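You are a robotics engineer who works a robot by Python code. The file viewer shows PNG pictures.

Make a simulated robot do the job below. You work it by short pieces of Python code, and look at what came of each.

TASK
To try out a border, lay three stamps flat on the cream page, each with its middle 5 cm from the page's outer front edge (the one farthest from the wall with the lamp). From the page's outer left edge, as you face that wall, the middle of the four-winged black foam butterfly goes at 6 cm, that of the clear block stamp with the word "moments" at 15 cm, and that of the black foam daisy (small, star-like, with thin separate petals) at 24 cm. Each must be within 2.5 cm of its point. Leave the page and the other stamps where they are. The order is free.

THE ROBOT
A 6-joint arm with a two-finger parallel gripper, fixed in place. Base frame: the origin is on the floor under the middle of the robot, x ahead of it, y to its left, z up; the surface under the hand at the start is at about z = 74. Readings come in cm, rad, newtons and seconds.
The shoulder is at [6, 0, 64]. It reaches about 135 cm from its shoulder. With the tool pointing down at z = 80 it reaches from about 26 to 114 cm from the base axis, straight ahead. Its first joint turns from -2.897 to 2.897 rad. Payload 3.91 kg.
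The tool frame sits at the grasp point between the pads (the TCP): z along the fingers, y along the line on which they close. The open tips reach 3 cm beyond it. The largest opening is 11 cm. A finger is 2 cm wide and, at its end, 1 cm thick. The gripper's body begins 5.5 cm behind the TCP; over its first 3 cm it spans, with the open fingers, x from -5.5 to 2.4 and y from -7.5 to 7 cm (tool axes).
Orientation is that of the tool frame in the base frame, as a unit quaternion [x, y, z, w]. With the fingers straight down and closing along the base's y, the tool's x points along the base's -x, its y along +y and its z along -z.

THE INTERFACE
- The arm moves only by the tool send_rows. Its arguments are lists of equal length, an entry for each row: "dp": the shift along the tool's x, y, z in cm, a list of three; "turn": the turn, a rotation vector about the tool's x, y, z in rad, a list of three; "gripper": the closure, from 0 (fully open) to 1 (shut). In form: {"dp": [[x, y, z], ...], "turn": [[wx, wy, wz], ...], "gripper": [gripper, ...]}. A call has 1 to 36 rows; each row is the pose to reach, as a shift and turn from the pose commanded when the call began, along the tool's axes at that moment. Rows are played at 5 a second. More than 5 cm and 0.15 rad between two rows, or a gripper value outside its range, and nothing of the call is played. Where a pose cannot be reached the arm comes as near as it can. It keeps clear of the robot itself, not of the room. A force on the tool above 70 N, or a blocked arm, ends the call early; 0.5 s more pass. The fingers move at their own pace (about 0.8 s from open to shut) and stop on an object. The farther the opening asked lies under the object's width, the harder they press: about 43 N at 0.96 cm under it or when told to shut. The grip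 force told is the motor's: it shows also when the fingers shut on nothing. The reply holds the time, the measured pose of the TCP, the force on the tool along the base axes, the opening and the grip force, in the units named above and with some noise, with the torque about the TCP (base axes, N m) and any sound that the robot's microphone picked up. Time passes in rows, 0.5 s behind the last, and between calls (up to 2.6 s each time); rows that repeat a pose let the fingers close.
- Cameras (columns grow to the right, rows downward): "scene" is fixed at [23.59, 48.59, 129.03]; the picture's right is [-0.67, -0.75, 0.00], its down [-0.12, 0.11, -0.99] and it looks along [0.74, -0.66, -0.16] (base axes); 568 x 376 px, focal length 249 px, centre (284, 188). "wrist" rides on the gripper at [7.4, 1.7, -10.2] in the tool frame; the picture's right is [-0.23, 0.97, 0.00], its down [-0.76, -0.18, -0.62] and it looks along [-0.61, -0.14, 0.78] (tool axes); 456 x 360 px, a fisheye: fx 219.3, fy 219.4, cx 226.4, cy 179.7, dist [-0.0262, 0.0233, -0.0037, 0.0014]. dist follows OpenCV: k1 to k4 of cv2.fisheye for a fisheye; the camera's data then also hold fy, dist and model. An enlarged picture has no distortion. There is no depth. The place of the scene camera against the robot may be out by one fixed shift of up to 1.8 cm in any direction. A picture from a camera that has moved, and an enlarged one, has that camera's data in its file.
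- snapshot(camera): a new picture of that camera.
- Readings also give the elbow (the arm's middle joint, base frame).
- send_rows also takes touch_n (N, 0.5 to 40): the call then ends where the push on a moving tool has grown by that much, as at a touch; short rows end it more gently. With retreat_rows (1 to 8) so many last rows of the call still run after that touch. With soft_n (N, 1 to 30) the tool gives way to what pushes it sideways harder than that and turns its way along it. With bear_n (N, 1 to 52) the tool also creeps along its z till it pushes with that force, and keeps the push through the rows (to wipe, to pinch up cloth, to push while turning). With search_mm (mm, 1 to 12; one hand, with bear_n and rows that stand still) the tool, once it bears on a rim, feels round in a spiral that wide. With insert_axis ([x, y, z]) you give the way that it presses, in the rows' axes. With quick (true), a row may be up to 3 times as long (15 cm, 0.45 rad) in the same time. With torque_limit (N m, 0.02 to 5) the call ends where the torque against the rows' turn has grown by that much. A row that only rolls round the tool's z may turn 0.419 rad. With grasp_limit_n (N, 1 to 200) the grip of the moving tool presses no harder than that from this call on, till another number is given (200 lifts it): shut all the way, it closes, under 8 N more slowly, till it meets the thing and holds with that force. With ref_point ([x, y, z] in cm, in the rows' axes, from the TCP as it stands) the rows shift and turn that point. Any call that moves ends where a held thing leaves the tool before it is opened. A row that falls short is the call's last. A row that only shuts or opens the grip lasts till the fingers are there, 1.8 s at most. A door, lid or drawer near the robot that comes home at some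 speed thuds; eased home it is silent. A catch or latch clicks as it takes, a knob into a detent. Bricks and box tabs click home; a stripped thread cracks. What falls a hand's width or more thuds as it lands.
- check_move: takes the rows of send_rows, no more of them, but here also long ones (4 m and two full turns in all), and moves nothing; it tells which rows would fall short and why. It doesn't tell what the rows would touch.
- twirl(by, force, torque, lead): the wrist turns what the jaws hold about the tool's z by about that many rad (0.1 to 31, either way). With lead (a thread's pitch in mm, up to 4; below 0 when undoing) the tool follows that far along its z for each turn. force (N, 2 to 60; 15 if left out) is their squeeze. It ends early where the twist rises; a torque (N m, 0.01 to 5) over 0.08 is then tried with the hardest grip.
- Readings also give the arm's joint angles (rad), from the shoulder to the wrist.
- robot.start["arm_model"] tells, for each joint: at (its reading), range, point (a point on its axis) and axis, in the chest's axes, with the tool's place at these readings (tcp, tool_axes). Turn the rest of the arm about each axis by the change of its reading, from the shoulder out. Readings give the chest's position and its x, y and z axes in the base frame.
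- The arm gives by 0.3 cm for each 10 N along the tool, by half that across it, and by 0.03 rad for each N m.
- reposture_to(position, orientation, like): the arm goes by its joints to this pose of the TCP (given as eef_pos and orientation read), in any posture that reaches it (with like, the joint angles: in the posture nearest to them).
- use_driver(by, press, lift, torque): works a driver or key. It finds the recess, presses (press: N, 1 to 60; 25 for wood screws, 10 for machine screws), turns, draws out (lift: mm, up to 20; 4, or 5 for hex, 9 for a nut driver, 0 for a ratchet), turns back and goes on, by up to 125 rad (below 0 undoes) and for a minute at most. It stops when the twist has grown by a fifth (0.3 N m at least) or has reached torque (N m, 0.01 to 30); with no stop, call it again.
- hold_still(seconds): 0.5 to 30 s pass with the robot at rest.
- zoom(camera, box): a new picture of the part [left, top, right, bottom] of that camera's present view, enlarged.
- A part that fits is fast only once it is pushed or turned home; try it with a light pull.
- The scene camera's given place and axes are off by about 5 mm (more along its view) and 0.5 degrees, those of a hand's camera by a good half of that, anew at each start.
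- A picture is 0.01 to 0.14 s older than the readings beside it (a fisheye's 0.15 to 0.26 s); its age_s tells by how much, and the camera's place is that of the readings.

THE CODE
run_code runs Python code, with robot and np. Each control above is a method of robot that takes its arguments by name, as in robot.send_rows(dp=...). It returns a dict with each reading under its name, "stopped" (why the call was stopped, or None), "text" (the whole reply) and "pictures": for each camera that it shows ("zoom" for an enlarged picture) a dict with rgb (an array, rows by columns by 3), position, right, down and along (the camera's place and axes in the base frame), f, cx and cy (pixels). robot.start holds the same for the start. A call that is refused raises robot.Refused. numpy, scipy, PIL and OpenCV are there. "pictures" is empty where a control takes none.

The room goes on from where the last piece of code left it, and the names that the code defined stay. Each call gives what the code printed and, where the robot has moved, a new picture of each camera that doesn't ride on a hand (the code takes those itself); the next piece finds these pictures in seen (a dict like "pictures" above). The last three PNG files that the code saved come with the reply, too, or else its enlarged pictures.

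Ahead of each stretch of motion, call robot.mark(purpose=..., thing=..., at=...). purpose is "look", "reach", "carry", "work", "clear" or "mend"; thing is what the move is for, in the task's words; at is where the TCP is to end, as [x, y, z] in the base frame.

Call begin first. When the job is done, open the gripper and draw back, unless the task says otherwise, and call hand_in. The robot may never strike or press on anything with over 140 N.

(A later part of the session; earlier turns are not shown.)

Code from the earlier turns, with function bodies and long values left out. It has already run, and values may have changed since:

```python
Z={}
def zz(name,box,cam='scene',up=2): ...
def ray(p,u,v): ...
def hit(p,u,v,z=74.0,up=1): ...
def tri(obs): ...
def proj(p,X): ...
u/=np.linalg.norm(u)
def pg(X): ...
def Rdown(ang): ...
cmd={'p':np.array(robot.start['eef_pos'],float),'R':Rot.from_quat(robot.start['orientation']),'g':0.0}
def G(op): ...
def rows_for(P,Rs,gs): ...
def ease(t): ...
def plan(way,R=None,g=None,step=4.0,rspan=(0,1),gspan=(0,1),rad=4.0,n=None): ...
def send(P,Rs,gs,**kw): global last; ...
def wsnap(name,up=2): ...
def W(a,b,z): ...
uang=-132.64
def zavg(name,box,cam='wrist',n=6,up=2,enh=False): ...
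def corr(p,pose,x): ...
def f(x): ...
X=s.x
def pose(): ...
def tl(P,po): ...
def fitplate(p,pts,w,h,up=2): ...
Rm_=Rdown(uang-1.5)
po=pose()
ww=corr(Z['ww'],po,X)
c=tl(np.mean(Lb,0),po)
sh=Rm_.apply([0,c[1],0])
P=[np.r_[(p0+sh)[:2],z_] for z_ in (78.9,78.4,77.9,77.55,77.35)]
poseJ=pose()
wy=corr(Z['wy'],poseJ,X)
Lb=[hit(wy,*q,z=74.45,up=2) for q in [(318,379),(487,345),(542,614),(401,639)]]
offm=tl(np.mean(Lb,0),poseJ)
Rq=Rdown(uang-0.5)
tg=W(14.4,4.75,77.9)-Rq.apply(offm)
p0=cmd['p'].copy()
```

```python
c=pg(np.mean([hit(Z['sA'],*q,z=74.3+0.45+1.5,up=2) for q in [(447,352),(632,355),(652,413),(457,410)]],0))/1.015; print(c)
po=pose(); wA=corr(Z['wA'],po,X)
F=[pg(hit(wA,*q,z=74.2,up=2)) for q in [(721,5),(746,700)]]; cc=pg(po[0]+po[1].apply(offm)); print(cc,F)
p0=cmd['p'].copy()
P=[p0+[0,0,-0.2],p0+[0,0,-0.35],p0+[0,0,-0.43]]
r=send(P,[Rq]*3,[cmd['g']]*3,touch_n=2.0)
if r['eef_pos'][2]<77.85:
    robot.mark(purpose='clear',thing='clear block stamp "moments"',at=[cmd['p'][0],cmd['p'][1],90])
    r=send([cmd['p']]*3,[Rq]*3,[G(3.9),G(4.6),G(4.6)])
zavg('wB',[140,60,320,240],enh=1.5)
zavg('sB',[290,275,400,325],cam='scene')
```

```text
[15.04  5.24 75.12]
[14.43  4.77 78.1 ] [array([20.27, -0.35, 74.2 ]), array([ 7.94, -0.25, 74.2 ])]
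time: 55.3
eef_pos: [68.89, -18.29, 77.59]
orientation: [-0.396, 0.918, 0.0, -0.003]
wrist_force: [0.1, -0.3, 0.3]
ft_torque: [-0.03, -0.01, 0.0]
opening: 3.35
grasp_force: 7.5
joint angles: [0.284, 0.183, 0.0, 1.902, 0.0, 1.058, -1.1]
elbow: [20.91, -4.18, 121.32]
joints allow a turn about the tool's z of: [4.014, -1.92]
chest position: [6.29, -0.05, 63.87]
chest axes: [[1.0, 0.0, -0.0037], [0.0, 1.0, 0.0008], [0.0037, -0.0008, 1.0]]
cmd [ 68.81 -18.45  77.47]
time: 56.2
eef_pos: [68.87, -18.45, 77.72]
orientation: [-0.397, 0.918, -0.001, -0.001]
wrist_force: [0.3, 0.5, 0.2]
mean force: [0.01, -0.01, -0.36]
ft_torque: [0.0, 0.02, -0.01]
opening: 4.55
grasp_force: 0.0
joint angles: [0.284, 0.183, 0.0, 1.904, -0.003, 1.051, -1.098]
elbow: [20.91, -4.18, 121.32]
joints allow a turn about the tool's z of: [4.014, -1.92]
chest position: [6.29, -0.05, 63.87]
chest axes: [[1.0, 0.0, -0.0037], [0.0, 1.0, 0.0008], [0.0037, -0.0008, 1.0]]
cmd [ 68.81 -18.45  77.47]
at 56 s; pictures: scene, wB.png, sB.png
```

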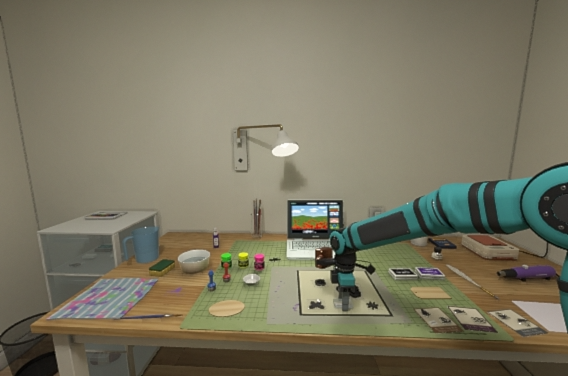

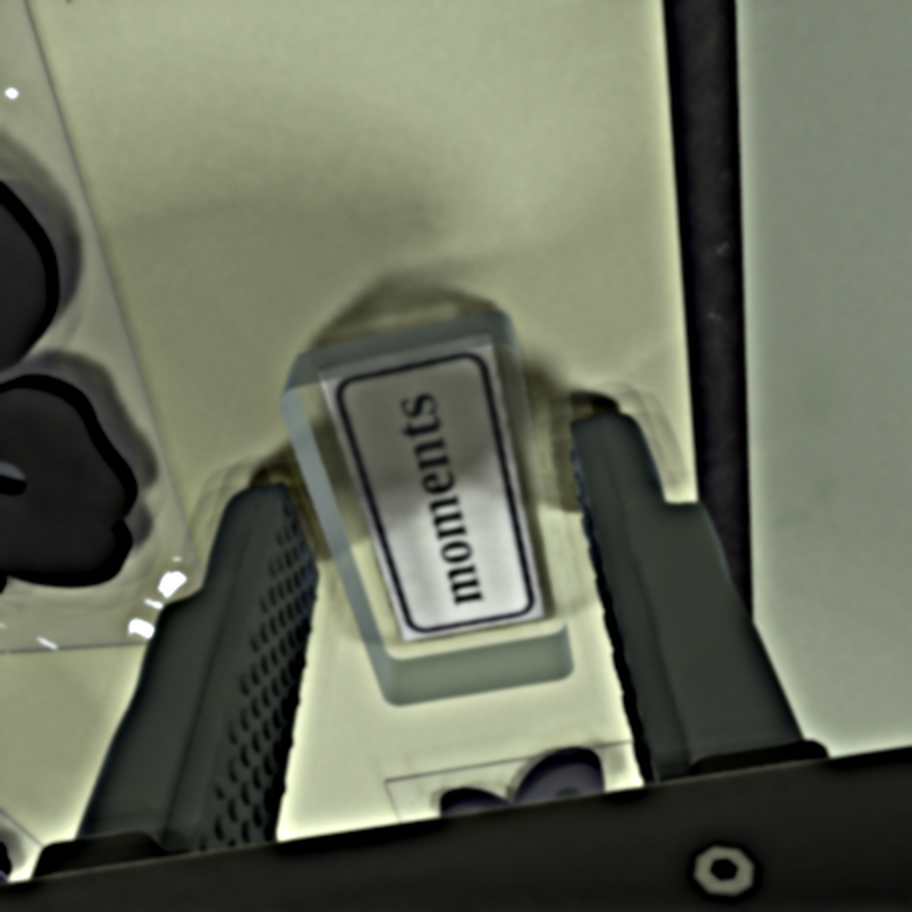

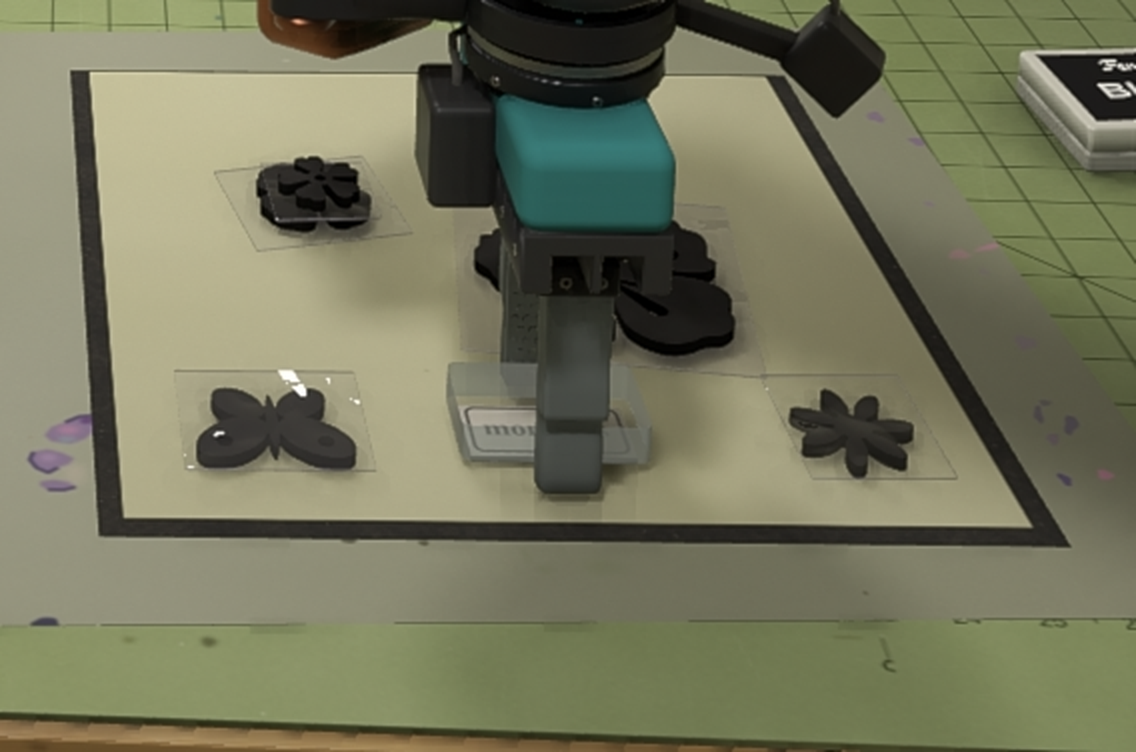

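```python
p0=cmd['p'].copy(); end=p0+6*u; end[2]=95
robot.mark(purpose='clear',thing='clear block stamp "moments"',at=end.tolist())
send(*plan([np.r_[p0[:2],85.0],end],g=0.0,step=3.5,rad=4,gspan=(0.35,0.9)))
wsnap('wC')
zavg('sC',[285,255,405,335],cam='scene')
zavg('sD',[180,225,460,345],cam='scene')
```

```text
time: 58.4
eef_pos: [64.85, -22.66, 95.11]
orientation: [-0.398, 0.918, 0.0, 0.001]
wrist_force: [-0.5, -0.5, 0.4]
ft_torque: [-0.01, -0.02, 0.0]
opening: 10.81
grasp_force: 0.0
joint angles: [0.37, 0.058, 0.0, 1.724, 0.002, 1.354, -1.187]
elbow: [13.41, -3.01, 123.19]
joints allow a turn about the tool's z of: [4.189, -1.745]
chest position: [6.25, -0.05, 63.88]
chest axes: [[1.0, 0.0, -0.0031], [0.0, 1.0, 0.0009], [0.0031, -0.0009, 1.0]]
cmd [ 64.74 -22.87  95.  ]
at 58 s; pictures: scene, wC.png, sC.png, sD.png
```

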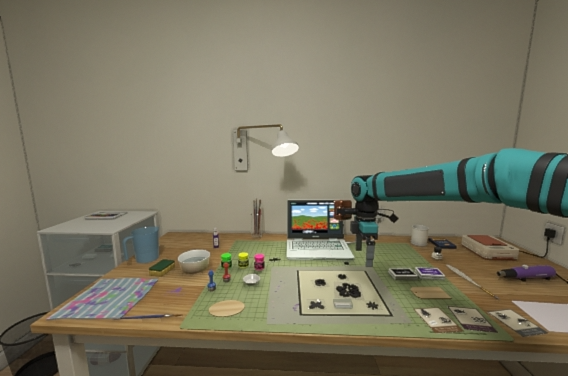

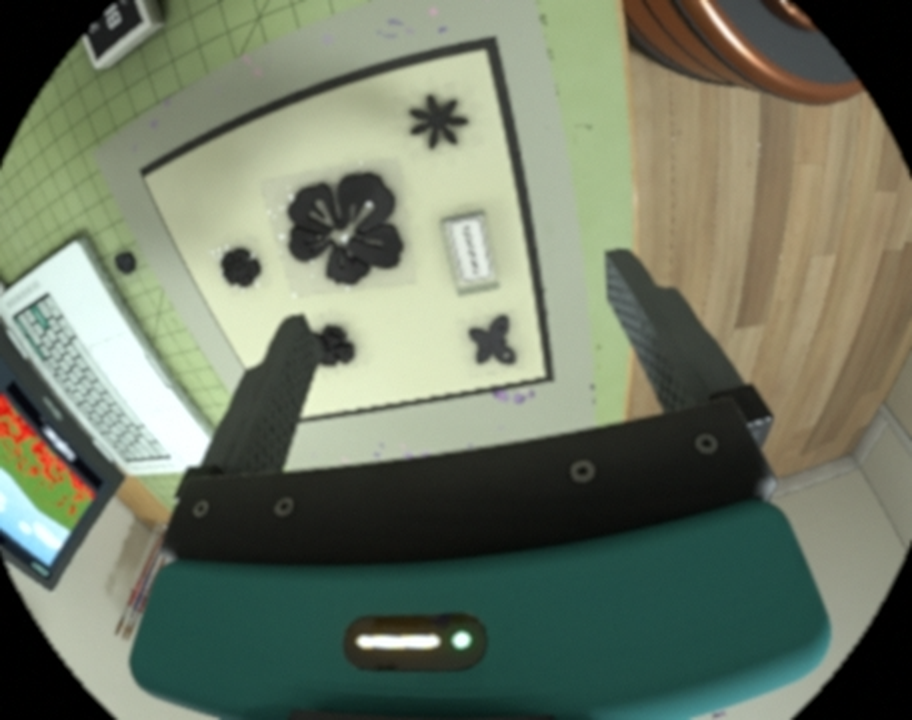

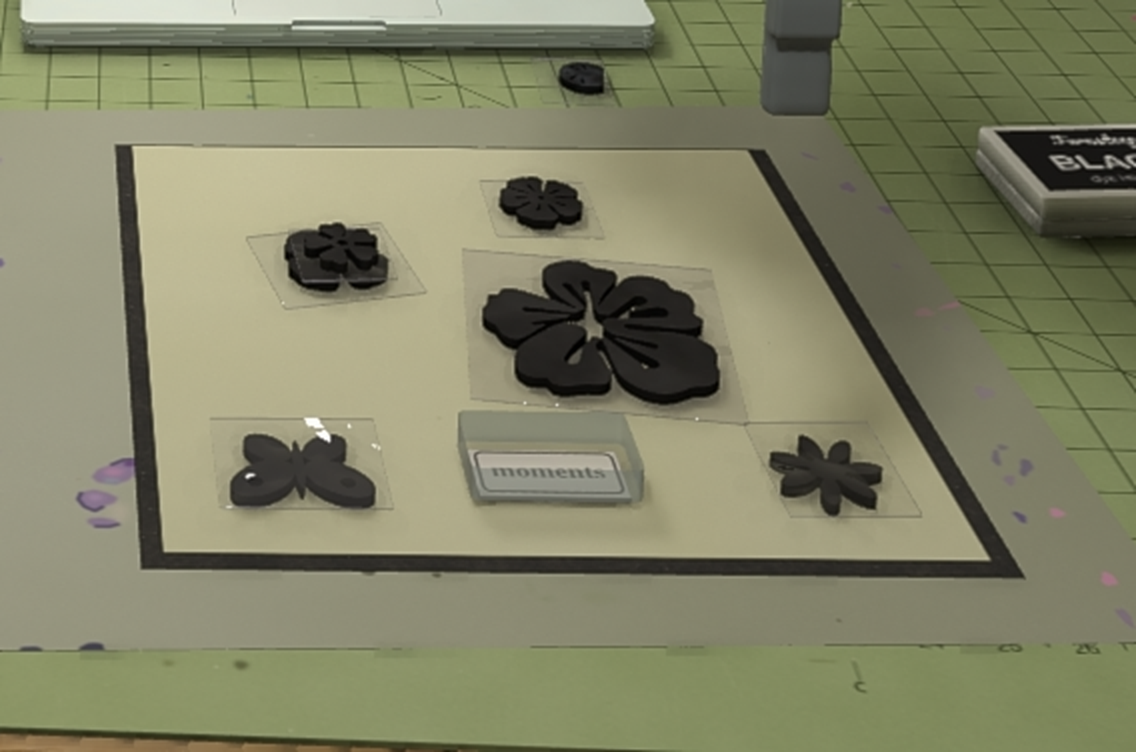

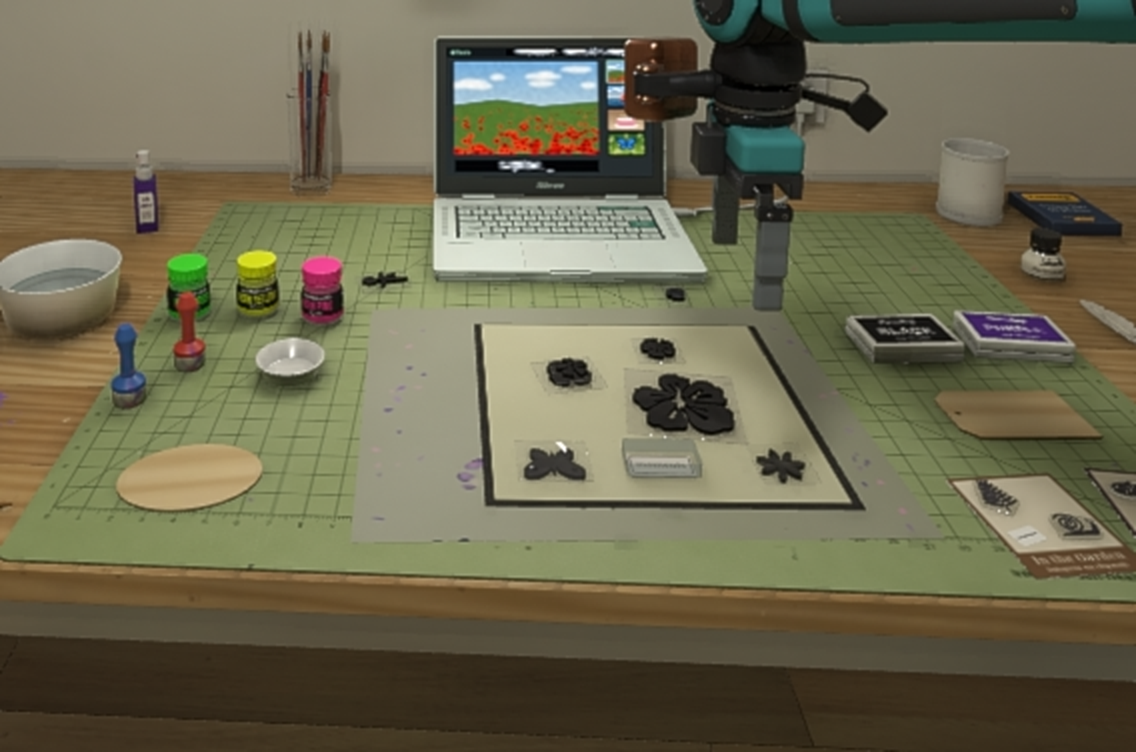

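```python
po=pose(); wC=corr(Z['wC'],po,X)
def meas(p,fl,fr,items,z0,up=2):
    a=hit(p,*fl,z=z0,up=up); b=hit(p,*fr,z=z0,up=up); e=(b-a)/np.linalg.norm(b-a); n=np.array([-e[1],e[0],0])
    print('width',np.linalg.norm(b-a))
    for k,(q,h) in items.items():
        x=hit(p,*q,z=z0+h,up=up)-a; print(k,round(x@e,2),round(x@n,2))
meas(wC,(554,380),(495,37),{'butterfly':((493,341),.5),'moments':((470,252),.2),'daisy':((437,121),.5)},74.15)
meas(Z['sC'],(141,568),(1024,577),{'butterfly':((298,463),.65),'moments':((548,473),.2),'daisy':((830,468),.65)},74.5)
```

```text
width 30.274707597684845
butterfly 6.25 4.93
moments 14.78 5.14
daisy 25.26 5.11
width 30.58209741357826
butterfly 6.01 5.0
moments 15.26 5.21
daisy 25.53 5.01
at 58 s; pictures: none, as the robot has not moved
```

Request:
hand_in()

```text
Handed in.
```

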